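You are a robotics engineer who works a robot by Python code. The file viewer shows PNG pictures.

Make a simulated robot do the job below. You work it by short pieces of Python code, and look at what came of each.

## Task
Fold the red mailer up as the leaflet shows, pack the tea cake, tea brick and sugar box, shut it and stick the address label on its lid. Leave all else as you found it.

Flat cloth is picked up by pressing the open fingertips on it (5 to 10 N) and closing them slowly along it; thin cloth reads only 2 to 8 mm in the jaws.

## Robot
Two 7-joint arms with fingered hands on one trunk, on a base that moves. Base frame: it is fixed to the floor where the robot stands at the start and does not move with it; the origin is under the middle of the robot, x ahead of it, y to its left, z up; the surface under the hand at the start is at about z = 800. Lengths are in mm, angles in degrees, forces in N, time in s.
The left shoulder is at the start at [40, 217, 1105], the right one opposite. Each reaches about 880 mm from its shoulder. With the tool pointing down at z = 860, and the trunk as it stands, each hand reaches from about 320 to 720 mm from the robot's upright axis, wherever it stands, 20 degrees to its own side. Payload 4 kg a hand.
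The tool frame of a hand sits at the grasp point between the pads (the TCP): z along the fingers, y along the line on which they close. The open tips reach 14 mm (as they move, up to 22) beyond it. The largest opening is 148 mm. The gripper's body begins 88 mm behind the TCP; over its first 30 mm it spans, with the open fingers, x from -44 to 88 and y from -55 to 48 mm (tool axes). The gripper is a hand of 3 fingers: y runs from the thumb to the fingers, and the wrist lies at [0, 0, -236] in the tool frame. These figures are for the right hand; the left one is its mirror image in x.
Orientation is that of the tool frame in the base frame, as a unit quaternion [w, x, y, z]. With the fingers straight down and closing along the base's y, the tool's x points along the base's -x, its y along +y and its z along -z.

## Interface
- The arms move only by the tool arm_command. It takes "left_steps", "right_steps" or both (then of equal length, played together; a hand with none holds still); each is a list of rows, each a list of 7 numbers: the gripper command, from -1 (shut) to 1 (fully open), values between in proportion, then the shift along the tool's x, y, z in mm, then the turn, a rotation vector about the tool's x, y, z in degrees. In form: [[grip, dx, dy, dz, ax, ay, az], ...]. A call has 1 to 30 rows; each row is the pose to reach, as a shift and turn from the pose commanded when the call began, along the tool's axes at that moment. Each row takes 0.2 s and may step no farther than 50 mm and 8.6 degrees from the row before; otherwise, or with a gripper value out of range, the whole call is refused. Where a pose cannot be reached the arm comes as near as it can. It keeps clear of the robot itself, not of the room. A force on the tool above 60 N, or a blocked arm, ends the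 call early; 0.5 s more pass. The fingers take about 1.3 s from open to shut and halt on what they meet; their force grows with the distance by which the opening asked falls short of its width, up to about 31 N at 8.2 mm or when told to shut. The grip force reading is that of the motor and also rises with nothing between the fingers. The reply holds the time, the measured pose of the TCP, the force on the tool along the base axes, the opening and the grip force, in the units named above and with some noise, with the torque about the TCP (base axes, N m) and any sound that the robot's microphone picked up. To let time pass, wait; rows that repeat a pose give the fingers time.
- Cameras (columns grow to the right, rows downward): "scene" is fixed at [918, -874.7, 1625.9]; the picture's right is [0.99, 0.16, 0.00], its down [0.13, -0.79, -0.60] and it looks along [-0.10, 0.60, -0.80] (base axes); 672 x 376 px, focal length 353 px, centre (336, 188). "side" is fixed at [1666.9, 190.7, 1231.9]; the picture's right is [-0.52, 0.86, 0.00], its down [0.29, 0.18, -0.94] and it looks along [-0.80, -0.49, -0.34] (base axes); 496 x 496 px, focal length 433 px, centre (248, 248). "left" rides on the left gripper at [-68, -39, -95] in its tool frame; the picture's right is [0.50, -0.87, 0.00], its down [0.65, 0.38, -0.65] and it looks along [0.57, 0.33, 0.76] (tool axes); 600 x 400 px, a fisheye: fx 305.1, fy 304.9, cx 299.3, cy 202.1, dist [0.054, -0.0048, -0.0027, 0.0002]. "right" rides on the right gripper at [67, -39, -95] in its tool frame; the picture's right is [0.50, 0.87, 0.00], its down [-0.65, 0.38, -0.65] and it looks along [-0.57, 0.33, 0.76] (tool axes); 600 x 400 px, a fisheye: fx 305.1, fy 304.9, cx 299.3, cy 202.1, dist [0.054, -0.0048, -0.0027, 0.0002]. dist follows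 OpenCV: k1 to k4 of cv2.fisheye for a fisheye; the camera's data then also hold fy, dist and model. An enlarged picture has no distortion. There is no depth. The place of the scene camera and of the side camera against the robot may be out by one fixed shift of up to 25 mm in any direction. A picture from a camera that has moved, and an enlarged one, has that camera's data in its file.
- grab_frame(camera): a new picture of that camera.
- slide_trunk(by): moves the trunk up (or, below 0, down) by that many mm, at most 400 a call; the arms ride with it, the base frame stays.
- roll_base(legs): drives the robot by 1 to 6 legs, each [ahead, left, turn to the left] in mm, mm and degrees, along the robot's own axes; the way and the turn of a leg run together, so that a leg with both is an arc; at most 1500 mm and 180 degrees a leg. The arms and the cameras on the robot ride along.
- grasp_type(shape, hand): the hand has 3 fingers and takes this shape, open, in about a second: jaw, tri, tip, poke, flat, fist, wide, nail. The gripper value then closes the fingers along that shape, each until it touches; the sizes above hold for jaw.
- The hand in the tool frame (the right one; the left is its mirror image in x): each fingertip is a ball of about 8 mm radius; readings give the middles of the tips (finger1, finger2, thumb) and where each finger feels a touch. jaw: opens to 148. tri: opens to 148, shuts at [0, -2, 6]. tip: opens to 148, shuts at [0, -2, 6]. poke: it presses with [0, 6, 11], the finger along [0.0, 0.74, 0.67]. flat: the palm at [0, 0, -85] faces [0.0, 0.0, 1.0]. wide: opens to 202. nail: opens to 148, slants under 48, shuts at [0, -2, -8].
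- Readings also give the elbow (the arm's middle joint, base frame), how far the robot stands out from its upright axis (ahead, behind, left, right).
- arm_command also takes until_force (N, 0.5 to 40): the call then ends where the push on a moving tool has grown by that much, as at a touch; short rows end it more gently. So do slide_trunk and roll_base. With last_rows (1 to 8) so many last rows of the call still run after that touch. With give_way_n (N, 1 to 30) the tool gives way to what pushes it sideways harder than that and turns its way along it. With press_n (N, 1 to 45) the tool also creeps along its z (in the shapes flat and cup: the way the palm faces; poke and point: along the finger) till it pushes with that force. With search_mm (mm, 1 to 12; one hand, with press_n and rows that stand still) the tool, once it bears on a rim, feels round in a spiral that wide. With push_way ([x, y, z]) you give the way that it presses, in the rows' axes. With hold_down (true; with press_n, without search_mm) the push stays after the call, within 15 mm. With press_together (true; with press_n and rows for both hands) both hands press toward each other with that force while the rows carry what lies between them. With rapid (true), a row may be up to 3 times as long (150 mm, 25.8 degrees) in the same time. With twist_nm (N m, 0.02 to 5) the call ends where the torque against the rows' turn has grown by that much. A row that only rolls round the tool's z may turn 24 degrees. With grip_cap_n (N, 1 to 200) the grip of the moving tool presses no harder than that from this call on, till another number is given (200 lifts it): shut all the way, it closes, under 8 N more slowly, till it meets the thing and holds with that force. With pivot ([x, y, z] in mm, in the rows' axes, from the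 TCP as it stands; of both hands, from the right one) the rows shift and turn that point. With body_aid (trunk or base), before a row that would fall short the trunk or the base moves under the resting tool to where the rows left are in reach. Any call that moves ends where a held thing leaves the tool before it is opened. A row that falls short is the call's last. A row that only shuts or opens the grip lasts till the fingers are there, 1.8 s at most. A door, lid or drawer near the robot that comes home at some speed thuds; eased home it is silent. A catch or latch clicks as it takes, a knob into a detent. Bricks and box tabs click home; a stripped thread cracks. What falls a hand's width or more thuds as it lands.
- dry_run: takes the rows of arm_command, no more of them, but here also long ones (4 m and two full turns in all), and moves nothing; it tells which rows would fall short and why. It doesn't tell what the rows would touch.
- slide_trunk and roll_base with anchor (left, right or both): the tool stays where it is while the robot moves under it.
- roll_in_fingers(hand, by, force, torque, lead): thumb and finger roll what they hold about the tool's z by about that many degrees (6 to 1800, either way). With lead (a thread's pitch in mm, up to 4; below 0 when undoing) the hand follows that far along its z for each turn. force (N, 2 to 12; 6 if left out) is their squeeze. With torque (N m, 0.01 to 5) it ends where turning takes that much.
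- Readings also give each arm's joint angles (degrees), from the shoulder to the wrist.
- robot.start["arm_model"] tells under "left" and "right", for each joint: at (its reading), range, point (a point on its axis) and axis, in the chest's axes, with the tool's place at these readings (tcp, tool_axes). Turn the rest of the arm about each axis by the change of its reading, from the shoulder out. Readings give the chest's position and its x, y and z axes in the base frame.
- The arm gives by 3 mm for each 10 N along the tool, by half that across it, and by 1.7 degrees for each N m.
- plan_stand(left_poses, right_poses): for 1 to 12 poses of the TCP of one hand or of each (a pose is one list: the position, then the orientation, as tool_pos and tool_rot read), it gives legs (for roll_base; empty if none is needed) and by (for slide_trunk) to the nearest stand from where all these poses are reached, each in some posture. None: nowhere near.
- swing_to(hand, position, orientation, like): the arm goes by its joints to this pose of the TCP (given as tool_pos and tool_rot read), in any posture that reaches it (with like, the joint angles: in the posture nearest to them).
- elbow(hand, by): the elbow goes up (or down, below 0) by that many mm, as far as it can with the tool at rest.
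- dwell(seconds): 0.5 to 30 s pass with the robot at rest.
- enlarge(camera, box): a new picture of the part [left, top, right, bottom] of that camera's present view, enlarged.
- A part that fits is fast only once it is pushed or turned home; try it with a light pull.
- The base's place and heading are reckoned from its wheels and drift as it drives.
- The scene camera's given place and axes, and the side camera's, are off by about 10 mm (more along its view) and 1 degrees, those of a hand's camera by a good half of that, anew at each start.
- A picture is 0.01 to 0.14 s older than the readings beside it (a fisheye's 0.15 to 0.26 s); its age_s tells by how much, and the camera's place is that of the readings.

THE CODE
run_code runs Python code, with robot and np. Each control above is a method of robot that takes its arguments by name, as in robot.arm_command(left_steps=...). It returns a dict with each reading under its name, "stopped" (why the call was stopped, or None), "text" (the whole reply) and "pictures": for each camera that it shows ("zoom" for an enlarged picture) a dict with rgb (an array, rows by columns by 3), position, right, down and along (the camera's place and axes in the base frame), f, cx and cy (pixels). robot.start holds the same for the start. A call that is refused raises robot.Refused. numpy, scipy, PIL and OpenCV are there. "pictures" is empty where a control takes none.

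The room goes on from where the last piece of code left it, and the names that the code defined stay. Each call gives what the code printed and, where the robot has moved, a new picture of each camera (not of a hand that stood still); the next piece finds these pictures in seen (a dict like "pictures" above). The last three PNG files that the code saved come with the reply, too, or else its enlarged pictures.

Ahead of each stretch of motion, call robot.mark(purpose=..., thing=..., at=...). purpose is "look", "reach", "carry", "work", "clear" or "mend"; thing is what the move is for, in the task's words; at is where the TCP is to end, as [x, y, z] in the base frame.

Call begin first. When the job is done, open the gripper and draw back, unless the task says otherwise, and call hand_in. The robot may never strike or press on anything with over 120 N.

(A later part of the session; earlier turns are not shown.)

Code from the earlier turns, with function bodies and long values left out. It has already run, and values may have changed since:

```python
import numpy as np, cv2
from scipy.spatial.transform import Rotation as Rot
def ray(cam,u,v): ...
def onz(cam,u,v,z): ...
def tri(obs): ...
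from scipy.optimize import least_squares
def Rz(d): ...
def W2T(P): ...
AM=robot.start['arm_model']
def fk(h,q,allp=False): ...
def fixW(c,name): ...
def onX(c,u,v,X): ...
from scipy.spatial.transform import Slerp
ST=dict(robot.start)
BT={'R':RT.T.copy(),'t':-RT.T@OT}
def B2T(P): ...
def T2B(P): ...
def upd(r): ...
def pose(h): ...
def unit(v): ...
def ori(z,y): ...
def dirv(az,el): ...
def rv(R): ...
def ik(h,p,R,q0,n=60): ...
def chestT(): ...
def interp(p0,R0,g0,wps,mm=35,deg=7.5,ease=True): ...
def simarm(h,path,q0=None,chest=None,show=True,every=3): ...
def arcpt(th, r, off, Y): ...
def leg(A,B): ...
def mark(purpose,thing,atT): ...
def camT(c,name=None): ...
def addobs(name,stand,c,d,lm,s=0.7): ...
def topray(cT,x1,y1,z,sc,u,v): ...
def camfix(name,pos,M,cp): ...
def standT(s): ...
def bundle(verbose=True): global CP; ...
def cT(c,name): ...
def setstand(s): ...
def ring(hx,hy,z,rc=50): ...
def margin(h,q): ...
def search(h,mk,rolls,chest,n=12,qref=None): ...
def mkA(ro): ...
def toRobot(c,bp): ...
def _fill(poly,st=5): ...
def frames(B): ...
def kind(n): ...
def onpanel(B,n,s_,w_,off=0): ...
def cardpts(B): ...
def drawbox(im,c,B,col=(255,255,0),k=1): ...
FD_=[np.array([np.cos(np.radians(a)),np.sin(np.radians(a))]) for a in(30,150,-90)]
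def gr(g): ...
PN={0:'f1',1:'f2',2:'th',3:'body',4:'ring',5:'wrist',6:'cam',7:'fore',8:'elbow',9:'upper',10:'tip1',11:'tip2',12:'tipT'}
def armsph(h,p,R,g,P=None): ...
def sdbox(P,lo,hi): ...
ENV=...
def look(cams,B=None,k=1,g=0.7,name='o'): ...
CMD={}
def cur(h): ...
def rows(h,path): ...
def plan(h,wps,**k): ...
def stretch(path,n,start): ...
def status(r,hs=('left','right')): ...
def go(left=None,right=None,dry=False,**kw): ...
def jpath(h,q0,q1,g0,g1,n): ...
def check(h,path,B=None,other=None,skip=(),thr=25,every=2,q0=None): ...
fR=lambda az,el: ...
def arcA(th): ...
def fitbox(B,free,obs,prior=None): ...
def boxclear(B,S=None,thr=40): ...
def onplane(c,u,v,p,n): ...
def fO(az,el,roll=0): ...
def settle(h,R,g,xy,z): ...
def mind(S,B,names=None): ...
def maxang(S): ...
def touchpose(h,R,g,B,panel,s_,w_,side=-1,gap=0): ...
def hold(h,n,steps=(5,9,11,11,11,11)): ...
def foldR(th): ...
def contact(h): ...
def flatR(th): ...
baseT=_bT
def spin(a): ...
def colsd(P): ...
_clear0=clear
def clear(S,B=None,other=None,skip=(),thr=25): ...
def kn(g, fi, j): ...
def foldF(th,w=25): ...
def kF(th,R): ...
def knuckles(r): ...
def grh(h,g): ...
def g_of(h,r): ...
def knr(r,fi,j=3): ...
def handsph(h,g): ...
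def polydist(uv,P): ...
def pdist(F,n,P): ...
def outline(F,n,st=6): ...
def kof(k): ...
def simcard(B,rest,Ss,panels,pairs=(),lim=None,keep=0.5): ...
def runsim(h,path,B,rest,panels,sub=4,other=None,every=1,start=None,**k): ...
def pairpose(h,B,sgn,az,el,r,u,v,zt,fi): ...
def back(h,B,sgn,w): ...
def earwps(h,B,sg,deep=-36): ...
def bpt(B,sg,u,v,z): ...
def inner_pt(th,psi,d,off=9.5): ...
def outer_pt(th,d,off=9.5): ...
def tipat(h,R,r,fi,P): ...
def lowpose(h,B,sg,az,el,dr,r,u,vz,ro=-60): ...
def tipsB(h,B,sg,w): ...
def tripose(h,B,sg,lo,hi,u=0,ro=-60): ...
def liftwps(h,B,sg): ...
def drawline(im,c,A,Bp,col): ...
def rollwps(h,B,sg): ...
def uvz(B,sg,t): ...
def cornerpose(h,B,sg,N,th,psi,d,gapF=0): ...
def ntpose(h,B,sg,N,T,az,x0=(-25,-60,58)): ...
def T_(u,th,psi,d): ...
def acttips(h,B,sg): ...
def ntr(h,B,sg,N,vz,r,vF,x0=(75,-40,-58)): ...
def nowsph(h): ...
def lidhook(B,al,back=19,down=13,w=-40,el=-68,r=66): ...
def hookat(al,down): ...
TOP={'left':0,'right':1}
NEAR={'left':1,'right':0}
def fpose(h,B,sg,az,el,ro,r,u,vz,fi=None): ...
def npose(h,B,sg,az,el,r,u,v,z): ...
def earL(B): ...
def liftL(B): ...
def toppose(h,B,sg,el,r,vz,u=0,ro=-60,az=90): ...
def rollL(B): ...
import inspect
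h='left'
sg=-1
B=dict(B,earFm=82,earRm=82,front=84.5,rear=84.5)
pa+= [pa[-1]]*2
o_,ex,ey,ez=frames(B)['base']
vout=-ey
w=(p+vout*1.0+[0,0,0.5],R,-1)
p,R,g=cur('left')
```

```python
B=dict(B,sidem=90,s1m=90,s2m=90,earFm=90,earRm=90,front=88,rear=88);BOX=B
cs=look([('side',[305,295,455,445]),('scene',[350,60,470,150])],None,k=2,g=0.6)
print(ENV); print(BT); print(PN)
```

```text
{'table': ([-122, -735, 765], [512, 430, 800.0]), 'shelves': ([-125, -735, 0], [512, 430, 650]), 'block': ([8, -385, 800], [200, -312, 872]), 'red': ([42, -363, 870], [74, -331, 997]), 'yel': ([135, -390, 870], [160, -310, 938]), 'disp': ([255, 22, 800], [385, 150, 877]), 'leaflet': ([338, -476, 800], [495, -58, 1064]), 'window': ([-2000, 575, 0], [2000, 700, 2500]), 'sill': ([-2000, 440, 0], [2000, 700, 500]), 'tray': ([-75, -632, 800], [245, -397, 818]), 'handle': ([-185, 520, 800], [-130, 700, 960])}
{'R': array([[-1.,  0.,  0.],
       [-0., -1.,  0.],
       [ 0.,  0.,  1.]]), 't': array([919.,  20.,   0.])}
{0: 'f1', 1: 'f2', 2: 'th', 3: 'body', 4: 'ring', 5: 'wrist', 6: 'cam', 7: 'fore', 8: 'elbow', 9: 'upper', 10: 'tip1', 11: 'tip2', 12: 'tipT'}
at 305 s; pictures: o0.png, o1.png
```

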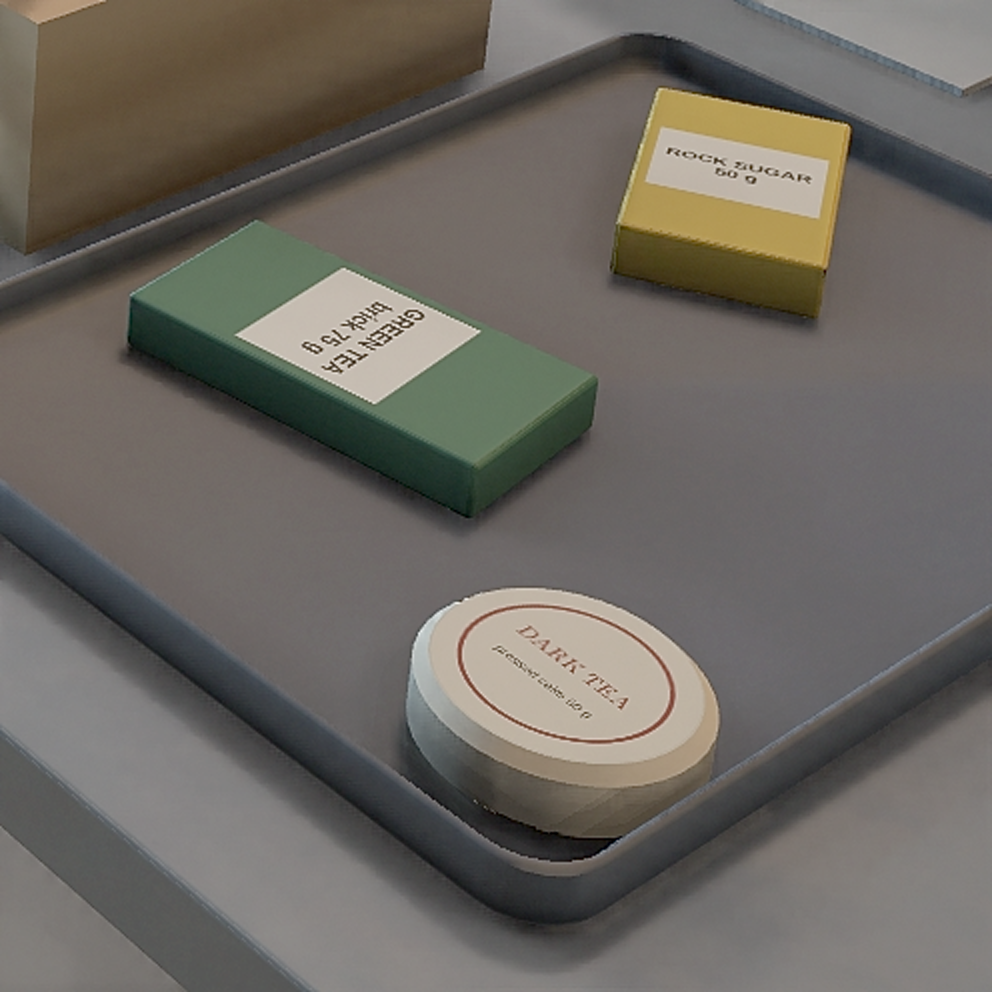

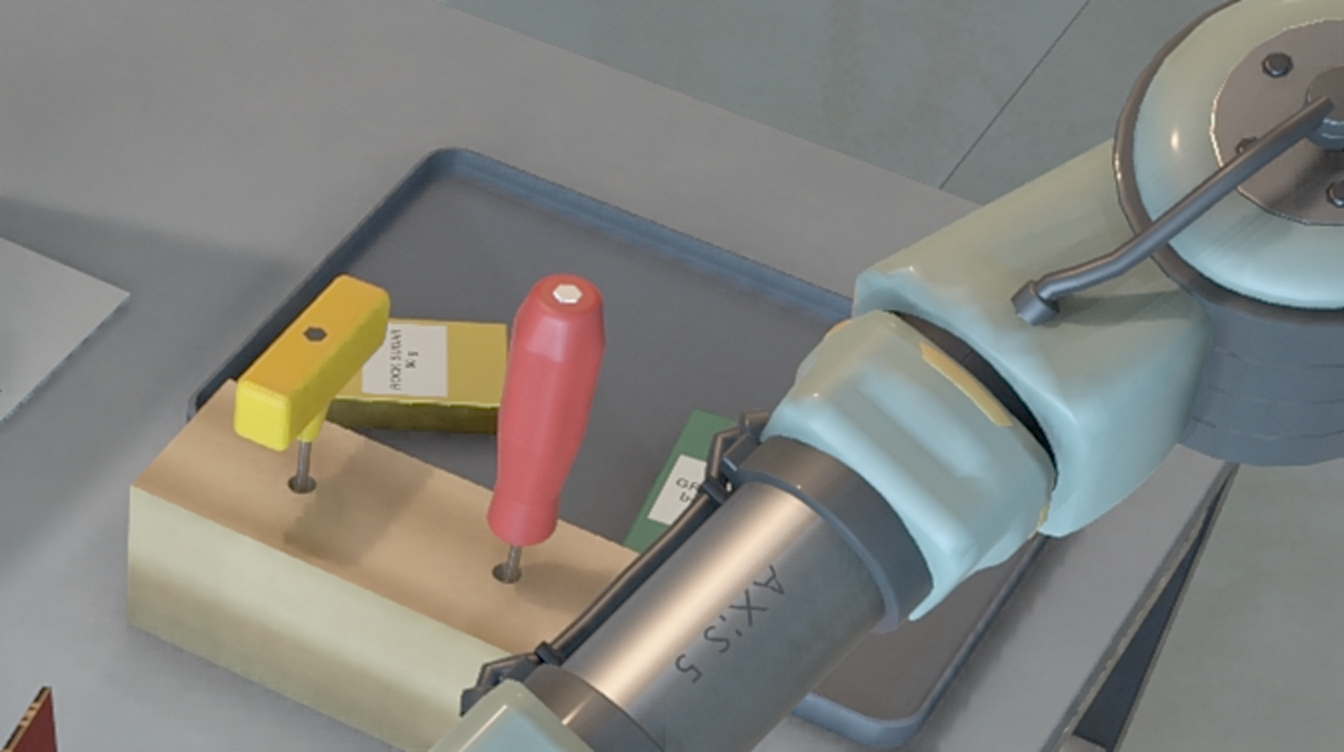

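```python
np.set_printoptions(precision=1,suppress=True)
s_,c_=cs
def vert(cam,top,bot,zb):
    P=onz(cam,bot[0]/2,bot[1]/2,zb);d=ray(cam,top[0]/2,top[1]/2);o=cam['position'];t=np.linalg.norm((P-o)[:2])/np.linalg.norm(d[:2]);return P,(o+t*d)[2]
print('sugar tri',tri([(s_,825/2,267/2),(c_,507/2,323/2)]),tri([(s_,615/2,225/2),(c_,499/2,404/2)]))
print('brick tri',tri([(s_,598/2,378/2),(c_,694/2,409/2)]))
for zb in (802,804):
    print(zb,vert(s_,(825,267),(817,319),zb),vert(s_,(615,225),(611,273),zb),vert(s_,(474,468),(471,517),zb),vert(s_,(598,378),(592,427),zb),vert(s_,(131,298),(127,347),zb))
SU=np.array([onz(s_,u/2,v/2,822) for u,v in[(615,225),(825,267),(851,123),(659,87)]]);print(SU,np.linalg.norm(SU-np.roll(SU,1,0),axis=1),SU.mean(0))
BR=np.array([onz(s_,u/2,v/2,819) for u,v in[(131,298),(474,468),(598,378),(257,221)]]);print(BR,np.linalg.norm(BR-np.roll(BR,1,0),axis=1),BR.mean(0))
CK=np.array([onz(s_,u/2,v/2,820) for u,v in[(408,680),(440,738),(520,776),(600,786),(680,770),(719,722)]]);print(CK)
f=least_squares(lambda x:np.linalg.norm(CK[:,:2]-x[:2],axis=1)-x[2],[-33,-588,29]);print(f.x,f.fun)
CK2=np.array([onz(s_,u/2,v/2,823) for u,v in[(458,655),(520,604),(600,622),(675,695),(610,742),(520,722)]]);f=least_squares(lambda x:np.linalg.norm(CK2[:,:2]-x[:2],axis=1)-x[2],[-33,-588,29]);print(f.x,f.fun)
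print('rim',[onz(s_,u/2,v/2,816) for u,v in[(0,487),(250,672),(480,850),(540,872),(610,862),(800,740),(992,612)]])
for r_ in (15,25,35,45,55): print(r_,np.round(knuckles(r_)))
print(FD_)
```

```text
sugar tri (array([ 148.1, -527.8,  820.5]), array([0.2, 0.2])) (array([ 126.3, -482.2,  818.9]), array([1.3, 1.3]))
brick tri (array([  61.6, -525.1,  818.6]), array([0.3, 0.3]))
802 (array([ 153.5, -525.2,  802. ]), np.float64(817.4199761492982)) (array([ 128.1, -480.8,  802. ]), np.float64(816.4462294127575)) (array([  13.4, -529.5,  802. ]), np.float64(815.2475298272971)) (array([  65.9, -522.7,  802. ]), np.float64(815.8583656760405)) (array([  -2.6, -433.3,  802. ]), np.float64(816.4000713503987))
804 (array([ 150.4, -526.9,  804. ]), np.float64(819.3443014131436)) (array([ 125.2, -482.7,  804. ]), np.float64(818.3753334146928)) (array([  11. , -531.2,  804. ]), np.float64(817.182516540981)) (array([  63.3, -524.4,  804. ]), np.float64(817.7903546651339)) (array([  -4.9, -435.4,  804. ]), np.float64(818.3294018766265))
[[ 119.4 -485.8  822. ]
 [ 146.2 -529.1  822. ]
 [ 219.3 -488.3  822. ]
 [ 193.2 -444.7  822. ]] [84.4 50.9 83.7 50.9] [ 169.5 -487.   822. ]
[[  -5.6 -436.3  819. ]
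 [   8.4 -532.3  819. ]
 [  61.6 -525.3  819. ]
 [  48.  -428.   819. ]] [54.2 97.  53.6 98.2] [  28.1 -480.5  819. ]
[[ -61.3 -573.2  820. ]
 [ -69.5 -588.3  820. ]
 [ -65.2 -604.4  820. ]
 [ -54.7 -615.   820. ]
 [ -38.2 -621.   820. ]
 [ -20.  -616.9  820. ]]
[ -37.3 -590.7   30.8] [-1.1  1.5  0.3 -0.9 -0.4  0.6]
[ -36.3 -591.8   20.7] [ 0.1  0.7 -1.   0.5  0.2 -0.5]
rim [array([ -82.2, -473.3,  816. ]), array([ -82.1, -549.9,  816. ]), array([ -83.6, -610.4,  816. ]), array([ -78.9, -620.6,  816. ]), array([ -65.9, -626.4,  816. ]), array([  -6.7, -626.7,  816. ]), array([  62. , -626.1,  816. ])]
15 [[ 36. -88.]
 [ 48. -37.]
 [ 30.  -9.]
 [ 15.   6.]]
25 [[ 36. -88.]
 [ 55. -40.]
 [ 37. -11.]
 [ 25.   6.]]
35 [[ 36. -88.]
 [ 61. -42.]
 [ 44. -13.]
 [ 35.   6.]]
45 [[ 36. -88.]
 [ 65. -45.]
 [ 51. -14.]
 [ 45.   6.]]
55 [[ 36. -88.]
 [ 68. -47.]
 [ 58. -15.]
 [ 55.   6.]]
[array([0.9, 0.5]), array([-0.9,  0.5]), array([ 0., -1.])]
at 305 s; pictures: none, as the robot has not moved
```

```python
def Rv(yd): return ori(np.array([0,0,-1.]),dirv(yd,0))
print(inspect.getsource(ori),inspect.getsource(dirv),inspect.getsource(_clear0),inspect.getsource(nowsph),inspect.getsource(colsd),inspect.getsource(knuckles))
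print(Rv(0),pose('right')[1],pose('left')[1],sep='\n')
print(AM['right']['range'],AM['left']['range'])
cp0,cR0=chestT();print(cp0,baseT(),TOP,NEAR)
SUG=np.array([onz(s_,u/2,v/2,819.5) for u,v in[(615,225),(825,267),(851,123),(659,87)]]);print(SUG,SUG.mean(0))
BRK=np.array([onz(s_,u/2,v/2,818.3) for u,v in[(131,298),(474,468),(598,378),(257,221)]]);print(BRK,BRK.mean(0))
dx=105
ch=(cp0+[dx,0,0],cR0)
W=[(np.array([-60,-150,960.]),Rv(34),0),(np.array([-60,-450,930.]),Rv(34),0),(np.array([-33,-588,819.]),Rv(34),0),(np.array([-70,-400,920.]),Rv(34),0),(np.array([-8,-88,920.]),Rv(30),0),(np.array([-8,-88,819.]),Rv(30),0),
(np.array([-70,-400,920.]),Rv(8),0),(np.array([29,-480,819.]),Rv(8),0),(np.array([-70,-400,920.]),Rv(30),0),(np.array([0,50,930.]),Rv(90),0),(np.array([0,50,819.]),Rv(90),0),(np.array([-70,-400,920.]),Rv(29),0),(np.array([171,-486,819.]),Rv(29),0),(np.array([-70,-400,920.]),Rv(10),0),(np.array([21,-28,930.]),Rv(0),0),(np.array([21,-28,819.]),Rv(0),0)]
q=np.array(ST['right_joint angles'],float);last=(pose('right')[0]+[dx,0,0],pose('right')[1],0)
for w in W:
    pa=interp(*last,[w],mm=30,deg=8);o=simarm('right',pa,q0=q,chest=ch,show=False);q=o[-1][0];last=w
    print(w[0],q.round(),'elb',o[-1][2][3].round(),'e',max(x[1] for x in o).round(1))
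```

```text
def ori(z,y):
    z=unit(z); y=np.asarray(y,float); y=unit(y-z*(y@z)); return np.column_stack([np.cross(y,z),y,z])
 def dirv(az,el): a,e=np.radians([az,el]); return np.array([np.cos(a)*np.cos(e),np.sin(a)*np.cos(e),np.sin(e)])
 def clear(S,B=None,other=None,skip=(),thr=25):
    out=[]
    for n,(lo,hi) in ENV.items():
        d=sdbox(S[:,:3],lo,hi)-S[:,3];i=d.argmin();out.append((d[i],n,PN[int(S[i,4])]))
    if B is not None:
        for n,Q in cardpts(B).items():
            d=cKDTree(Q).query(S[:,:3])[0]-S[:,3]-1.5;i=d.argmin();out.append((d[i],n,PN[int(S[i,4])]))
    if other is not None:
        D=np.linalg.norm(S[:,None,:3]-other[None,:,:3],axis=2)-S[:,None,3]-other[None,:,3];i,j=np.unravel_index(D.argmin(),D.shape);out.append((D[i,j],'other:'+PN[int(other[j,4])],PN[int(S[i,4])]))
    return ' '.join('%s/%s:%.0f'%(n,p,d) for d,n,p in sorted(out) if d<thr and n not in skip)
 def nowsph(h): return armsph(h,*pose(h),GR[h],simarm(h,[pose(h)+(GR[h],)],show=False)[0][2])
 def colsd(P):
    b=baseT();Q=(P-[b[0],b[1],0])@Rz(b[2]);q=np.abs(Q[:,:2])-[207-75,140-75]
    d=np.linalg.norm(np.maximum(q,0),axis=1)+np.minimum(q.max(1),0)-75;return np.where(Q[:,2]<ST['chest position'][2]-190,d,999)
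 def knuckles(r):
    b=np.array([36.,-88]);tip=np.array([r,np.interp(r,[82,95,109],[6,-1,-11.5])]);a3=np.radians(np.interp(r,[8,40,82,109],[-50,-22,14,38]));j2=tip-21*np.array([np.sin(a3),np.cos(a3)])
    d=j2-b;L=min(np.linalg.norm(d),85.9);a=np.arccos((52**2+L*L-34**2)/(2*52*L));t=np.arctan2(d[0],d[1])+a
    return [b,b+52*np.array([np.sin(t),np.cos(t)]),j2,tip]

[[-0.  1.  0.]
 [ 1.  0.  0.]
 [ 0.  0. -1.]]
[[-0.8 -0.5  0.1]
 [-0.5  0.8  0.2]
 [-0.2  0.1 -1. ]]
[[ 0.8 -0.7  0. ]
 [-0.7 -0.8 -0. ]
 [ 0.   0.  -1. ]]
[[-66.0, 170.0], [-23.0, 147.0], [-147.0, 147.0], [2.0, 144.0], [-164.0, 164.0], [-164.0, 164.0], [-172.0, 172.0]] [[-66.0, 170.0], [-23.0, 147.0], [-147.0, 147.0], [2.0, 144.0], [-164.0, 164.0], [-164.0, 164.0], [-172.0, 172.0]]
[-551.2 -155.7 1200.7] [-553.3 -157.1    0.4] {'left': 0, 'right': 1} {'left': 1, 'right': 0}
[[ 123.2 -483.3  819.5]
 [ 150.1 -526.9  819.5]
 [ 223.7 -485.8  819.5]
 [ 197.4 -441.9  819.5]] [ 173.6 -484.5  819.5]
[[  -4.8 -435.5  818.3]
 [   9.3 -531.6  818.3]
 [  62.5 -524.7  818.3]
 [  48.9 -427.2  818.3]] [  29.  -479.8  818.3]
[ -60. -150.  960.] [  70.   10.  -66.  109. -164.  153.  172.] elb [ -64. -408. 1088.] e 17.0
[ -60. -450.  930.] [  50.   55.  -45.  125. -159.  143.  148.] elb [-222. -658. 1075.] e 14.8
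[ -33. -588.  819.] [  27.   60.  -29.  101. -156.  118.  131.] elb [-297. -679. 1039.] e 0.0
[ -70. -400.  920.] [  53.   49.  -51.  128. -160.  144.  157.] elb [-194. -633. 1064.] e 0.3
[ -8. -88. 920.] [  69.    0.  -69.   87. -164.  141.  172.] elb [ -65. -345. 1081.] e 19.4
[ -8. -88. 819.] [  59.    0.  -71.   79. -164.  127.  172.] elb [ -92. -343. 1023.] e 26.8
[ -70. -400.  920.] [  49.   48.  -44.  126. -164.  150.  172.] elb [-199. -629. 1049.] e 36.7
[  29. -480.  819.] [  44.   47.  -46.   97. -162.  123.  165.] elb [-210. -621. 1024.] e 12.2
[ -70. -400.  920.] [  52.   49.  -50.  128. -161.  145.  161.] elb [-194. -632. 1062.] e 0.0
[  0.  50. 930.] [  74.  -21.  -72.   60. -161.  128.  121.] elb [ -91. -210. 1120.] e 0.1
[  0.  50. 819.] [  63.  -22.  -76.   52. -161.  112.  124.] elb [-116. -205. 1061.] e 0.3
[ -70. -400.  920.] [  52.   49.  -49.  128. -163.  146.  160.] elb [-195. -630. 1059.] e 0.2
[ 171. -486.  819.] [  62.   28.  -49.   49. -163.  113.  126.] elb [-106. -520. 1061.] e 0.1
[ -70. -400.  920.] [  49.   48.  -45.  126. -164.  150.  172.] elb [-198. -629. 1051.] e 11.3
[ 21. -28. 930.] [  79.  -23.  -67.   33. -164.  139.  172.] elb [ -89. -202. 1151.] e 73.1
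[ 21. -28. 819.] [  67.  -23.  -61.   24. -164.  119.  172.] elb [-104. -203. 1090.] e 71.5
at 305 s; pictures: none, as the robot has not moved
```

```python
W=[(np.array([-40,-150,960.]),Rv(135),0),(np.array([-60,-450,930.]),Rv(150),0),(np.array([-33,-588,819.]),Rv(154),0),(np.array([-70,-400,920.]),Rv(154),0),(np.array([10,-88,920.]),Rv(150),0),(np.array([10,-88,819.]),Rv(150),0),
(np.array([-70,-400,920.]),Rv(180),0),(np.array([29,-480,819.]),Rv(188),0),(np.array([-70,-400,920.]),Rv(170),0),(np.array([0,50,930.]),Rv(90),0),(np.array([0,50,819.]),Rv(90),0),(np.array([-70,-400,920.]),Rv(180),0),(np.array([177,-483,819.]),Rv(209),0),(np.array([-70,-400,920.]),Rv(195),0),(np.array([-4,-25,930.]),Rv(180),0),(np.array([-4,-25,819.]),Rv(180),0)]
q=np.array(ST['right_joint angles'],float);last=(pose('right')[0]+[dx,0,0],pose('right')[1],0)
for w in W:
    pa=interp(*last,[w],mm=30,deg=8);o=simarm('right',pa,q0=q,chest=ch,show=False);q=o[-1][0];last=w
    print(w[0],q.round(),'elb',o[-1][2][3].round(),'e',max(x[1] for x in o).round(1),clear(armsph('right',*w,o[-1][2]),None,None,('tray','table'),30))
qbox=q.copy()
```

```text
[ -40. -150.  960.] [ 108.   10. -114.  108. -100.   77.  115.] elb [ -61. -406. 1306.] e 0.1 
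[ -60. -450.  930.] [ 119.   55. -137.  125. -109.   73.   73.] elb [-199. -656. 1294.] e 0.3 
[ -33. -588.  819.] [ 104.   64. -140.  101. -107.   61.   45.] elb [-230. -689. 1225.] e 0.0 
[ -70. -400.  920.] [ 116.   47. -135.  128. -111.   70.   82.] elb [-162. -622. 1298.] e 0.3 
[ 10. -88. 920.] [ 102.   -1. -116.   88.  -96.   76.   91.] elb [ -52. -336. 1269.] e 0.0 
[ 10. -88. 819.] [  91.   -3. -122.   82. -102.   69.   95.] elb [ -47. -322. 1196.] e 0.3 
[ -70. -400.  920.] [ 118.   45. -139.  128. -109.   65.   57.] elb [-159. -614. 1312.] e 0.0 
[  29. -480.  819.] [ 102.   44. -140.   97.  -99.   56.   24.] elb [-136. -611. 1239.] e 0.2 
[ -70. -400.  920.] [ 118.   45. -139.  128. -109.   65.   67.] elb [-159. -614. 1312.] e 0.3 
[  0.  50. 930.] [  97.  -22. -111.   60.  -97.   88.  142.] elb [ -84. -208. 1235.] e 0.1 
[  0.  50. 819.] [  78.  -23. -106.   52. -118.   89.  140.] elb [ -93. -203. 1129.] e 0.2 
[ -70. -400.  920.] [ 122.   41. -146.  128. -105.   58.   59.] elb [-154. -598. 1334.] e 0.1 
[ 177. -483.  819.] [  92.   23. -145.   46.  -62.   65.  -39.] elb [ -66. -495. 1193.] e 0.1 
[ -70. -400.  920.] [ 122.   41. -146.  128. -105.   58.   44.] elb [-154. -598. 1335.] e 0.2 
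[ -4. -25. 930.] [ 118.  -21. -139.   80.  -52.   54.   52.] elb [-108. -217. 1340.] e 0.0 
[ -4. -25. 819.] [ 101.  -22. -141.   74.  -67.   51.   62.] elb [ -81. -216. 1244.] e 0.2
at 305 s; pictures: none, as the robot has not moved
```

```python
def Rfing(z,e,fi):
    z=unit(z);e=np.asarray(e,float);e=unit(e-z*(e@z));a=np.degrees(np.arctan2(FD_[fi][1],FD_[fi][0]))
    return np.column_stack([e,np.cross(z,e),z])@Rz(-a)
def lidax(B,sg):
    o,s,w,n=frames(B)['lid'];return o+sg*111.3*w,s,sg*w,n     # origin on the dust crease at the hinge; a, b, c axes
def flappose(h,B,sg,fi,th,s,a,r,tilt=35,yaw=-10,off=9.5):
    o,ea,eb,ec=lidax(B,sg);t,y,T=np.radians([tilt,yaw,th])
    z=-np.sin(t)*ea+np.cos(t)*(-np.cos(y)*eb+np.sin(y)*ec)
    P=o+a*ea+s*(np.cos(T)*eb+np.sin(T)*ec)+off*(np.sin(T)*eb-np.cos(T)*ec)
    return tipat(h,Rfing(z,ec,fi),r,fi,P)
def abc(B,sg,P): o,ea,eb,ec=lidax(B,sg);return np.array([(P-o)@ea,(P-o)@eb,(P-o)@ec])
def tipsL(h,B,sg,w): p,R,g=w;return ' '.join('(%.0f %.0f %.0f)'%tuple(abc(B,sg,p+R@knr(grh(h,g),i))) for i in range(3))
def flapW(h,B,sg,fi,**k): return [flappose(h,B,sg,fi,0,52,72,47,off=25,**k)]+[flappose(h,B,sg,fi,th,s,a,r,**k) for th,s,a,r in[(0,52,72,47),(30,52,72,47),(60,52,72,47),(90,50,74,47),(115,50,76,44),(135,50,78,38),(152,50,80,30)]]
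BN=dict(B,x=25.,y=-35.,yaw=180.,front=87,rear=87)
chN=(cp0+[103,22,0],cR0)
def chain(h,W,q,last,Bs=None,other=None,thr=25,skip=(),ch=None):
    for i,w in enumerate(W):
        pa=interp(*last,[w],mm=30,deg=8);o=simarm(h,pa,q0=q,chest=ch,show=False);q=o[-1][0];last=w
        b=Bs[i] if isinstance(Bs,list) else Bs
        print(' ',w[0].round(),q.round(),'elb',o[-1][2][3].round(),'e%.0f'%max(x[1] for x in o),_clear0(armsph(h,*w,o[-1][2]),b,other,skip,thr))
    return q,last
ths=[0,0,30,60,90,115,135,152]
qL=np.array(ST['left_joint angles'],float);lastL=(pose('left')[0]+[103,22,0],pose('left')[1],-1)
for fi in range(3):
    print('left fi',fi);W=flapW('left',BN,-1,fi)
    chain('left',[W[i] for i in(0,4,7)],qL,lastL,[dict(BN,dustm=ths[i]) for i in(0,4,7)],ch=chN,thr=15)
for w in W: print(tipsL('left',BN,-1,w))
lastR=(np.array([21,-40,1000.]),Rv(180),0)
for fi in range(3):
    print('right fi',fi);W=flapW('right',BN,1,fi)
    chain('right',[W[i] for i in(0,4,7)],qbox,lastR,[dict(BN,dustp=ths[i]) for i in(0,4,7)],ch=chN,thr=25)
```

```text
left fi 0
  [182. 139. 952.] [ 80.  39. -94.  37. -59.  93. -97.] elb [-115.  289. 1146.] e0 dustm/f1:6
  [107.  96. 958.] [ 79.  54. -92.  77. -57.  68. -73.] elb [-181.  363. 1154.] e0 dustm/tip1:0 lid/tipT:10
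  [109.  45. 962.] [ 80.  51. -92.  82. -58.  61. -64.] elb [-166.  350. 1155.] e0 dustm/tip1:0 tuck/th:3 lid/th:3
left fi 1
  [182. 139. 952.] [ 81.  38. -98.  37. -55.  93.  22.] elb [-114.  289. 1150.] e0 dustm/f2:6
  [107.  96. 958.] [ 81.  54. -96.  76. -54.  67.  46.] elb [-179.  363. 1162.] e0 dustm/tip2:0 lid/tip1:10
  [109.  45. 962.] [ 82.  51. -97.  82. -54.  59.  55.] elb [-164.  350. 1164.] e0 dustm/tip2:0 tuck/f1:3 lid/f1:3
left fi 2
  [182. 139. 952.] [  83.   38. -105.   37.  -49.   92.  141.] elb [-112.  287. 1157.] e0 dustm/th:6
  [107.  96. 958.] [  86.   53. -105.   76.  -47.   65.  163.] elb [-175.  361. 1178.] e0 dustm/tipT:0 lid/tip2:10
  [109.  45. 962.] [  90.   50. -110.   82.  -42.   55.  169.] elb [-157.  346. 1190.] e0 dustm/tipT:0 tuck/f2:3 lid/f2:3
(45 84 -95) (111 37 -95) (72 52 -25)
(45 84 -79) (111 37 -79) (72 52 -9)
(45 82 -52) (111 34 -52) (72 50 18)
(45 66 -29) (111 19 -29) (72 34 40)
(47 41 -20) (113 -6 -20) (74 10 50)
(50 17 -16) (112 -27 -16) (76 -13 49)
(56 -3 -14) (110 -41 -14) (78 -29 42)
(63 -19 -13) (105 -50 -13) (80 -40 32)
right fi 0
  [ 182. -209.  952.] [ 101.   22. -145.   63.    8.   55.   23.] elb [ -68. -467. 1242.] e0 yel/cam:-4 dustp/f1:6
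  [ 107. -166.  958.] [ 107.   25. -145.   89.   21.   33.   20.] elb [ -82. -487. 1281.] e0 dustp/tip1:0 lid/tip2:10 tuck/f2:22 red/cam:22
  [ 109. -115.  962.] [ 108.   18. -144.   88.   29.   30.   19.] elb [ -69. -447. 1287.] e0 dustp/tip1:0 tuck/f2:3 lid/f2:3
right fi 1
  [ 182. -209.  952.] [  91.   30. -118.   63.  -27.   53.  -76.] elb [ -81. -505. 1194.] e0 dustp/f2:6
  [ 107. -166.  958.] [  96.   34. -122.   89.  -25.   31.  -62.] elb [ -96. -532. 1221.] e0 dustp/tip2:0 lid/tipT:10 tuck/th:22
  [ 109. -115.  962.] [  97.   28. -122.   88.  -24.   26.  -57.] elb [ -77. -496. 1227.] e0 dustp/tip2:0 tuck/th:3 lid/th:3
right fi 2
  [ 182. -209.  952.] [  96.   27. -130.   63. -164.  -53.    3.] elb [ -75. -492. 1216.] e0 dustp/th:6
  [ 107. -166.  958.] [ 103.   30. -134.   89. -164.  -30.   -7.] elb [ -88. -511. 1255.] e0 dustp/tipT:0 lid/tip1:10 tuck/f1:22
  [ 109. -115.  962.] [ 102.   24. -133.   88. -164.  -25.   -6.] elb [ -73. -476. 1257.] e0 dustp/tipT:0 tuck/f1:3 lid/f1:3
at 305 s; pictures: none, as the robot has not moved
```

```python
def tuckpose(h,B,fi,el,r,s,w=25,off=9.5):
    o,ex,ey,ez=frames(B)['base'];e=np.radians(el);z=-ex*np.cos(e)+ez*np.sin(e);R=Rfing(z,ex*abs(np.sin(e))-ez*np.cos(e),fi)
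    P=onpanel(B,'tuck',s,w,-off);m=np.mean([knr(r,i) for i in range(3) if i!=fi],0)
    return P-R@m,R,g_of(h,r)
def Bl(B,phi,tau): return dict(B,lid=180-B['rear']-phi,tuck=tau)
def strippose(h,B,sg,fi,r=60,tilt=38,u=0,v=-0.5,z=84.5):
    o,ex,ey,ez=frames(B)['base'];t=np.radians(tilt);R=Rfing(-ez*np.cos(t)-sg*ey*np.sin(t),sg*ey,fi)
    m=np.mean([knr(r,i) for i in range(3) if i!=fi],0);return bpt(B,sg,u,v,z)-R@m,R,g_of(h,r)
BF=dict(BN,dustp=90,dustm=90)
TW=[(93,0,-55,22,58),(88,25,-50,12,58),(82,60,-35,12,56),(76,85,-35,22,51),(68,112,-38,26,46),(45,114,-45,28,43),(28,114,-55,30,42),(19,110,-55,30,42)]
for fi in (0,1):
    print('fi',fi)
    W=flapW('right',BN,1,fi);q,last=chain('right',[W[0],W[-1]],qbox,lastR,ch=chN)
    W=[tuckpose('right',Bl(BF,p,t),fi,e,r,s) for p,t,e,r,s in TW]
    chain('right',W,q,last,[Bl(BF,p,t) for p,t,e,r,s in TW],ch=chN,thr=14)
for fi in (0,1):
    W=flapW('left',BN,-1,fi);q,last=chain('left',[W[0],W[-1]],qL,lastL,ch=chN)
    for f2 in range(3):
        print('left strip',fi,f2);chain('left',[strippose('left',BF,-1,f2)],q,last,BF,ch=chN)
```

```text
fi 0
  [ 182. -209.  952.] [ 101.   22. -145.   63.    8.   55.   23.] elb [ -68. -467. 1242.] e0 yel/cam:-4
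  [ 109. -115.  962.] [ 108.   18. -144.   88.   30.   30.   19.] elb [ -69. -446. 1287.] e0 
  [ 115.  -60. 1084.] [ 141.  -20. -147.   92.  -72.   35.  139.] elb [-181. -210. 1450.] e0 tuck/f2:-2
  [  76.  -60. 1085.] [ 148.  -23. -146.  104.  -89.   30.  165.] elb [-218. -189. 1469.] e0 tuck/tip1:-1
  [  29.  -60. 1055.] [ 124.  -11. -121.  120. -150.   94.  172.] elb [-111. -252. 1387.] e0 tuck/tip1:-1
  [   7.  -60. 1020.] [ 117.  -13. -121.  122. -158.  104.  172.] elb [ -95. -240. 1349.] e0 tuck/tipT:0
  [ -2. -60. 986.] [ 112.  -13. -122.  122. -160.  105.  172.] elb [ -83. -238. 1319.] e0 tuck/tipT:0
  [-39. -60. 941.] [ 105.  -14. -121.  123. -160.  107.  172.] elb [ -73. -236. 1280.] e0 tuck/tipT:0
  [-55. -60. 903.] [ 102.  -12. -121.  120. -153.   97.  172.] elb [ -64. -249. 1258.] e0 tuck/tip2:0 front/tip1:11
  [-61. -60. 880.] [  98.  -12. -123.  120. -157.   99.  172.] elb [ -62. -246. 1233.] e0 tuck/tip2:0 front/tipT:5 lid/f2:12
fi 1
  [ 182. -209.  952.] [  91.   30. -118.   63.  -27.   53.  -76.] elb [ -81. -505. 1194.] e0 
  [ 109. -115.  962.] [  97.   28. -122.   88.  -24.   26.  -57.] elb [ -77. -496. 1227.] e0 
  [ 115.  -60. 1084.] [ 141.  -20. -147.   92.  -72.   35.   19.] elb [-181. -210. 1450.] e0 tuck/th:-2
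  [  76.  -60. 1085.] [ 148.  -23. -146.  104.  -89.   30.   45.] elb [-218. -189. 1469.] e0 tuck/tip2:-1
  [  29.  -60. 1055.] [ 140.  -23. -134.  120. -137.   68.   75.] elb [-186. -185. 1439.] e0 tuck/tip2:-1
  [   7.  -60. 1020.] [ 131.  -23. -131.  122. -145.   81.   74.] elb [-154. -184. 1404.] e0 tuck/tip1:0
  [ -2. -60. 986.] [ 125.  -23. -132.  122. -147.   84.   73.] elb [-135. -184. 1375.] e0 tuck/tip1:0
  [-39. -60. 941.] [ 119.  -23. -131.  123. -147.   85.   73.] elb [-117. -184. 1343.] e0 tuck/tip1:0
  [-55. -60. 903.] [ 117.  -23. -133.  120. -140.   71.   75.] elb [-112. -185. 1333.] e0 tuck/tipT:0 front/tip2:11
  [-61. -60. 880.] [ 112.  -23. -134.  120. -144.   76.   74.] elb [-101. -185. 1304.] e0 tuck/tipT:0 front/tip1:5 lid/th:12
  [182. 139. 952.] [ 80.  39. -94.  37. -59.  93. -97.] elb [-115.  289. 1146.] e0 
  [109.  45. 962.] [ 80.  51. -92.  82. -58.  61. -64.] elb [-166.  350. 1155.] e0 
left strip 0 0
  [ 25. 114. 872.] [  74.   59.  -93.   92.  -79.   66. -150.] elb [-211.  383. 1141.] e0 stripm/tipT:0 sidem/tipT:0 innerm/tipT:2 dustm/tip2:3 earFm/tipT:4 earRm/tip2:4 rear/tip2:22 table/tip1:23 front/tipT:23 lid/tip2:23
left strip 0 1
  [ 25. 114. 872.] [  84.   58. -108.   92.  -70.   59.  -33.] elb [-201.  381. 1168.] e0 stripm/tipT:0 sidem/tipT:0 innerm/tipT:2 dustm/tipT:3 earRm/tipT:4 earFm/tip1:4 rear/tipT:22 table/tip2:23 front/tip1:23 lid/tipT:23
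left strip 0 2
  [ 25. 114. 872.] [  97.   54. -129.   92.  -53.   50.   80.] elb [-183.  368. 1209.] e0 stripm/tip1:0 sidem/tip1:0 innerm/tip1:2 dustm/tip1:3 earRm/tip1:4 earFm/tip2:4 rear/tip1:22 table/tipT:23 front/tip2:23 lid/tip1:23
  [182. 139. 952.] [ 81.  38. -98.  37. -55.  93.  22.] elb [-114.  289. 1150.] e0 
  [109.  45. 962.] [ 82.  51. -97.  82. -54.  59.  55.] elb [-164.  350. 1164.] e0 
left strip 1 0
  [ 25. 114. 872.] [ 103.   47. -147.   86.  -23.   50.  172.] elb [-156.  342. 1235.] e22 stripm/tipT:0 sidem/tipT:0 innerm/tipT:2 dustm/tip2:3 earFm/tipT:4 earRm/tip2:4 rear/tip2:22 table/tip1:23 front/tipT:23 lid/tip2:23
left strip 1 1
  [ 25. 114. 872.] [ 76.  59. -97.  92. -77.  64. -31.] elb [-209.  383. 1147.] e0 stripm/tipT:0 sidem/tipT:0 innerm/tipT:2 dustm/tipT:3 earRm/tipT:4 earFm/tip1:4 rear/tipT:22 table/tip2:23 front/tip1:23 lid/tipT:23
left strip 1 2
  [ 25. 114. 872.] [  87.   58. -113.   92.  -66.   57.   86.] elb [-197.  378. 1179.] e0 stripm/tip1:0 sidem/tip1:0 innerm/tip1:2 dustm/tip1:3 earRm/tip1:4 earFm/tip2:4 rear/tip1:22 table/tipT:23 front/tip2:23 lid/tip1:23
at 305 s; pictures: none, as the robot has not moved
```

```python
BN=dict(B,x=30.,y=-40.,yaw=180.)
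CMD.pop('left',None);CMD.pop('right',None)
pR,RR=pose('right');pL,RL=pose('left')
gR=g_of('right',46)
WR=[(pR+[-5,0,60],RR,-1),(pR+[-15,-12,122],RR,-1),(np.array([-100,-180,965.]),Rv(140),g_of('right',20)),(np.array([-135,-450,960.]),Rv(150),gR),(np.array([-146,-628,935.]),Rv(154),gR)]
paR=plan('right',WR,mm=34,deg=6)
def boxmove(p,R,B0,B1):
    dR=Rz(B1['yaw']-B0['yaw']);return dR@(p-[B0['x'],B0['y'],0])+[B1['x'],B1['y'],0],dR@R
p1,R1=boxmove(pL,RL,B,BN);p1=p1+[0,0,0.8]
n0=9
paL=[(pL+[0,0,0.8],RL,-1)]*n0+stretch(interp(pL+[0,0,0.8],RL,-1,[(p1,R1,-1)],mm=10,deg=3),len(paR)-n0,(pL+[0,0,0.8],RL,-1))
print(len(paR),len(paL),p1)
Bs=[dict(B,**{k:B[k]+(BN[k]-B[k])*max(0,(i+1-n0)/(len(paR)-n0)) for k in('x','y','yaw')}) for i in range(len(paR))]
o=check('right',paR,Bs,nowsph('left'),every=2,thr=30)
o=check('left',paL,None,None,every=4,thr=30)
print(boxclear(BN,thr=120))
```

```text
24 24 [ 25.9  83.3 833.7]
0 [-35.  -4. 838.] [  87.  -10. -114.   64. -103.   67.  114.] elb [-161. -282. 1172.]  innerp/th:20 stripp/th:20 base/tip1:21 table/tip1:24 earRp/th:25 sidep/th:27 earFp/th:29 front/cam:29
2 [-42.  -6. 907.] [  95.   -7. -111.   71. -101.   71.  116.] elb [-157. -295. 1222.]  
4 [-55. -28. 947.] [ 100.   -4. -110.   78.  -99.   75.  114.] elb [-157. -317. 1257.]  
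6 [-76. -88. 959.] [ 104.    3. -111.   89.  -98.   77.  108.] elb [-157. -363. 1280.]  
8 [ -96. -162.  965.] [ 107.   12. -114.  100.  -98.   79.  101.] elb [-165. -419. 1300.]  
10 [-108. -227.  965.] [ 110.   21. -117.  108.  -99.   78.   97.] elb [-180. -475. 1308.]  
12 [-118. -291.  964.] [ 112.   30. -121.  115. -101.   77.   91.] elb [-205. -533. 1311.]  
14 [-126. -356.  963.] [ 115.   40. -125.  118. -103.   77.   82.] elb [-239. -586. 1311.]  
16 [-133. -422.  961.] [ 118.   49. -130.  119. -104.   78.   71.] elb [-280. -632. 1306.]  
18 [-138. -486.  958.] [ 122.   58. -135.  117. -105.   80.   58.] elb [-323. -668. 1297.]  
20 [-142. -551.  949.] [ 124.   66. -139.  112. -107.   82.   44.] elb [-362. -695. 1279.]  
22 [-146. -615.  937.] [ 125.   72. -140.  105. -108.   85.   30.] elb [-393. -712. 1259.]  
23 [-146. -628.  935.] [ 125.   73. -141.  103. -109.   85.   27.] elb [-398. -714. 1256.]  
0 [-96. 148. 834.] [  96.   50. -126.  104. -112.   69.   83.] elb [-262.  325. 1212.]  table/tipT:20
4 [-96. 148. 834.] [  96.   50. -126.  104. -112.   69.   83.] elb [-262.  325. 1212.]  table/tipT:20
8 [-96. 148. 834.] [  96.   50. -126.  104. -112.   69.   83.] elb [-262.  325. 1212.]  table/tipT:20
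12 [-64. 131. 834.] [  95.   44. -124.   97. -108.   69.   75.] elb [-239.  301. 1210.]  table/tipT:20
16 [-30. 113. 834.] [  94.   39. -123.   88. -103.   70.   66.] elb [-217.  272. 1206.]  table/tipT:20
20 [  5.  94. 834.] [  92.   33. -122.   78.  -99.   71.   55.] elb [-196.  240. 1200.]  table/tipT:20
23 [ 26.  83. 834.] [  91.   29. -121.   71.  -97.   73.   48.] elb [-186.  218. 1194.]  table/tipT:20
dustp-block:120 dustp-yel:96
at 305 s; pictures: none, as the robot has not moved
```

```python
mark('carry','red mailer',p1)
r=go(left=paL,right=paR,grip_cap_n=18)
B=dict(BN);BOX=B
cs=look([('scene',[230,130,450,376]),('side',[120,130,340,350]),('left',None)],B,k=1)
```

```text
t=310.9 stopped: None [] {'left_touch': [None, [7.8, 4.1, 4.1], None]}
  left p [ 26.7  79.6 833.5] z [  -1.   -2. -100.] F [-1.5  0.8  3.7] M [-0.04, -0.02, 0.02] w 12.8 gf 18.0 q [  92.   30. -120.   73.  -98.   73.   49.] elb [-186.  221. 1197.]
  right p [-144.6 -628.8  927.5] z [  -0.   -0. -100.] F [-1.  -0.4  0. ] M [0.01, 0.0, 0.02] w 74.8 gf 0.1 q [ 113.   76. -125.  105. -115.   92.   26.] elb [-402. -724. 1225.]
at 311 s; pictures: scene, right, left, side, o0.png, o1.png, o2.png
```

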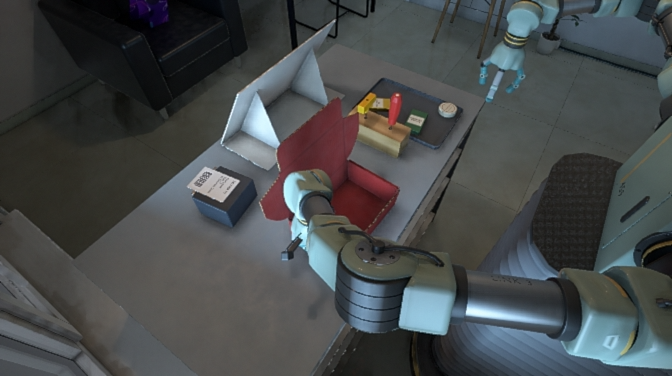

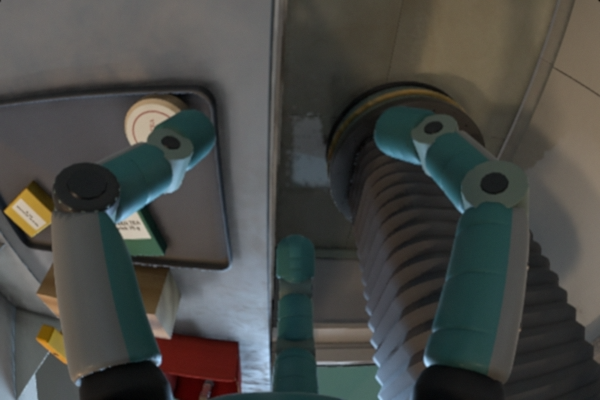

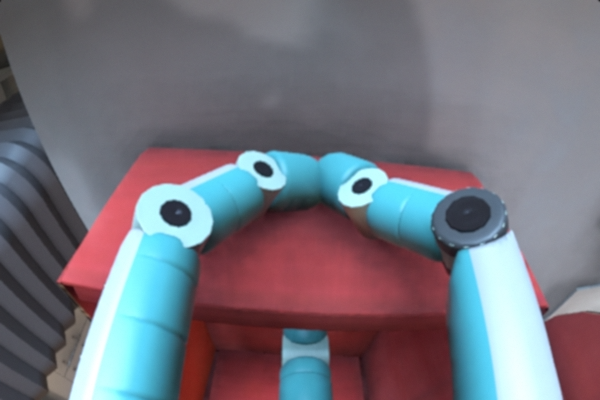

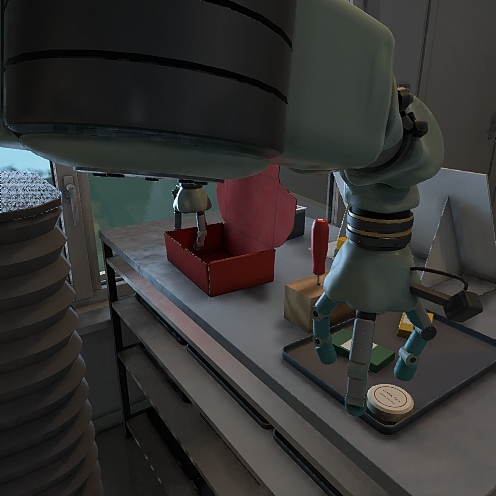

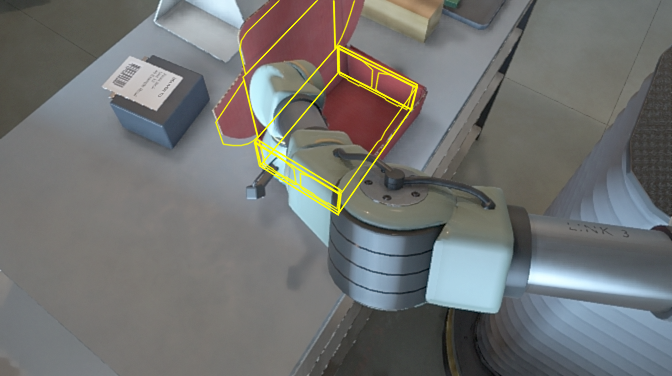

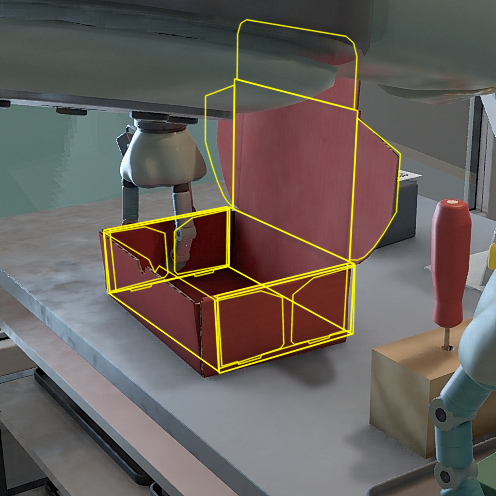

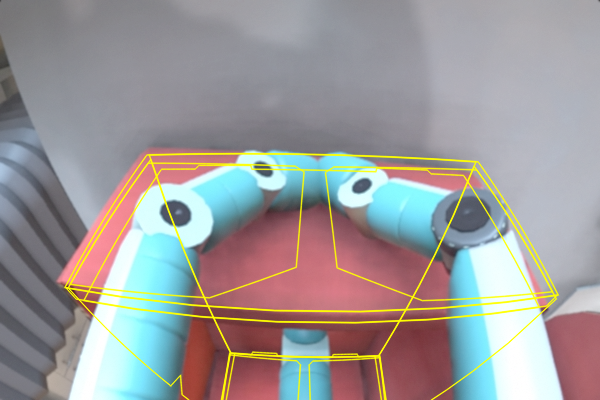

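```python
B=dict(B,x=18.,y=-43.,yaw=175.,rear=83,front=85);BOX=B
CMD.pop('left',None)
pL,RL=pose('left')
Wf=flapW('left',B,-1,0)
print(Wf[0][0])
wait=(np.array([170,215,985.])-[113,42,0]+[-15,45,0],Wf[0][1],Wf[0][2])
WL=[(pL+[0,0,3],RL,g_of('left',26)),(pL+[-3,3,45],RL,g_of('left',32)),(pL+[-8,30,95],None,g_of('left',40)),wait]
paL=plan('left',WL,mm=25,deg=7.5)
paL=[(pL,RL,g_of('left',26))]*2+paL
print(len(paL))
o=check('left',paL,B,None,every=2,thr=30)
```

```text
[199.6 115.4 946.1]
22
0 [ 27.  80. 833.] [  91.   29. -120.   71.  -98.   73.   48.] elb [-184.  216. 1192.]  sidem/tip2:3 earFm/tip2:5 innerm/tip1:9 earRm/tipT:9 stripm/f2:15 base/tip1:17 table/tipT:19
2 [ 27.  80. 835.] [  92.   29. -120.   72.  -98.   74.   48.] elb [-184.  216. 1193.]  sidem/tip2:-0 innerm/tip1:2 earFm/tip2:2 earRm/tipT:5 stripm/f2:14 base/tip1:18 table/tipT:20
4 [ 24.  82. 874.] [  96.   31. -121.   75.  -97.   77.   47.] elb [-189.  226. 1220.]  sidem/tip2:7 stripm/f2:9 earFm/tip2:10 innerm/tip1:12 earRm/tipT:15
6 [ 19. 103. 921.] [ 102.   34. -121.   78.  -96.   81.   44.] elb [-203.  245. 1250.]  
8 [ 19. 123. 940.] [ 104.   41. -119.   82.  -95.   78.   35.] elb [-227.  279. 1254.]  
10 [ 19. 142. 953.] [ 103.   48. -116.   84.  -92.   73.   19.] elb [-256.  313. 1247.]  
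12 [ 20. 160. 964.] [ 101.   54. -112.   82.  -85.   71.   -1.] elb [-278.  337. 1234.]  
14 [ 23. 176. 973.] [  97.   56. -107.   76.  -76.   73.  -25.] elb [-290.  348. 1219.]  
16 [ 26. 191. 979.] [  93.   56. -103.   66.  -69.   81.  -52.] elb [-287.  346. 1204.]  
18 [ 32. 205. 983.] [  89.   51. -101.   49.  -64.   96.  -81.] elb [-265.  326. 1189.]  
20 [ 40. 216. 985.] [  84.   36. -107.   11.  -70.  130. -125.] elb [-206.  253. 1159.] E5 
21 [ 42. 218. 985.] [  84.   36. -106.    8.  -71.  132. -129.] elb [-204.  248. 1156.] E11
at 311 s; pictures: none, as the robot has not moved
```

```python
wait=(np.array([5,175,985.]),Wf[0][1],Wf[0][2])
WL=[(pL+[0,1.5,3],RL,g_of('left',28)),(pL+[-3,4,45],RL,g_of('left',32)),(pL+[-8,22,92],Slerp([0,1],Rot.from_matrix([RL,wait[1]]))(0.15).as_matrix(),g_of('left',40)),wait]
paL=[(pL+[0,1,0],RL,g_of('left',28))]*2+plan('left',WL,mm=25,deg=8.2)
o=check('left',paL,B,None,every=3,thr=30)
```

```text
0 [ 27.  81. 833.] [  91.   30. -120.   71.  -98.   73.   48.] elb [-184.  217. 1192.]  sidem/tip2:4 earFm/tip2:7 innerm/tip1:10 earRm/tipT:11 stripm/f2:17 base/tip1:17 table/tipT:19
3 [ 26.  82. 842.] [  92.   30. -120.   72.  -97.   74.   48.] elb [-185.  219. 1198.]  sidem/tip2:6 earFm/tip2:9 innerm/tip1:10 earRm/tipT:13 stripm/f2:16 base/tip1:26 table/tipT:28
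6 [ 20.  97. 919.] [ 101.   39. -118.   83.  -96.   74.   39.] elb [-217.  268. 1242.]  
9 [ 14. 121. 949.] [ 100.   50. -113.   87.  -90.   68.   14.] elb [-263.  323. 1234.]  
12 [ 10. 142. 969.] [  96.   57. -105.   83.  -76.   69.  -23.] elb [-294.  351. 1213.]  
15 [  6. 161. 982.] [ 89.  58. -99.  69. -64.  82. -64.] elb [-294.  351. 1191.]  
18 [  5. 175. 985.] [ 85.  52. -98.  51. -62. 102. -99.] elb [-267.  328. 1174.]
at 311 s; pictures: none, as the robot has not moved
```

```python
mark('clear','red mailer',wait[0])
r=go(left=paL,grip_cap_n=200)
cs=look([('scene',[270,90,420,250]),('side',[150,150,310,310]),('left',None)],None,k=2,g=0.55)
```

```text
t=315.9 stopped: None [] {}
  left p [  3.2 176.  982. ] z [  0. -81. -59.] F [-0.1  0.   0.1] M [0.01, 0.0, 0.0] w 77.4 gf 0.1 q [ 85.  53. -97.  53. -62. 101. -98.] elb [-275.  336. 1177.]
at 316 s; pictures: scene, left, side, o0.png, o1.png, o2.png
```

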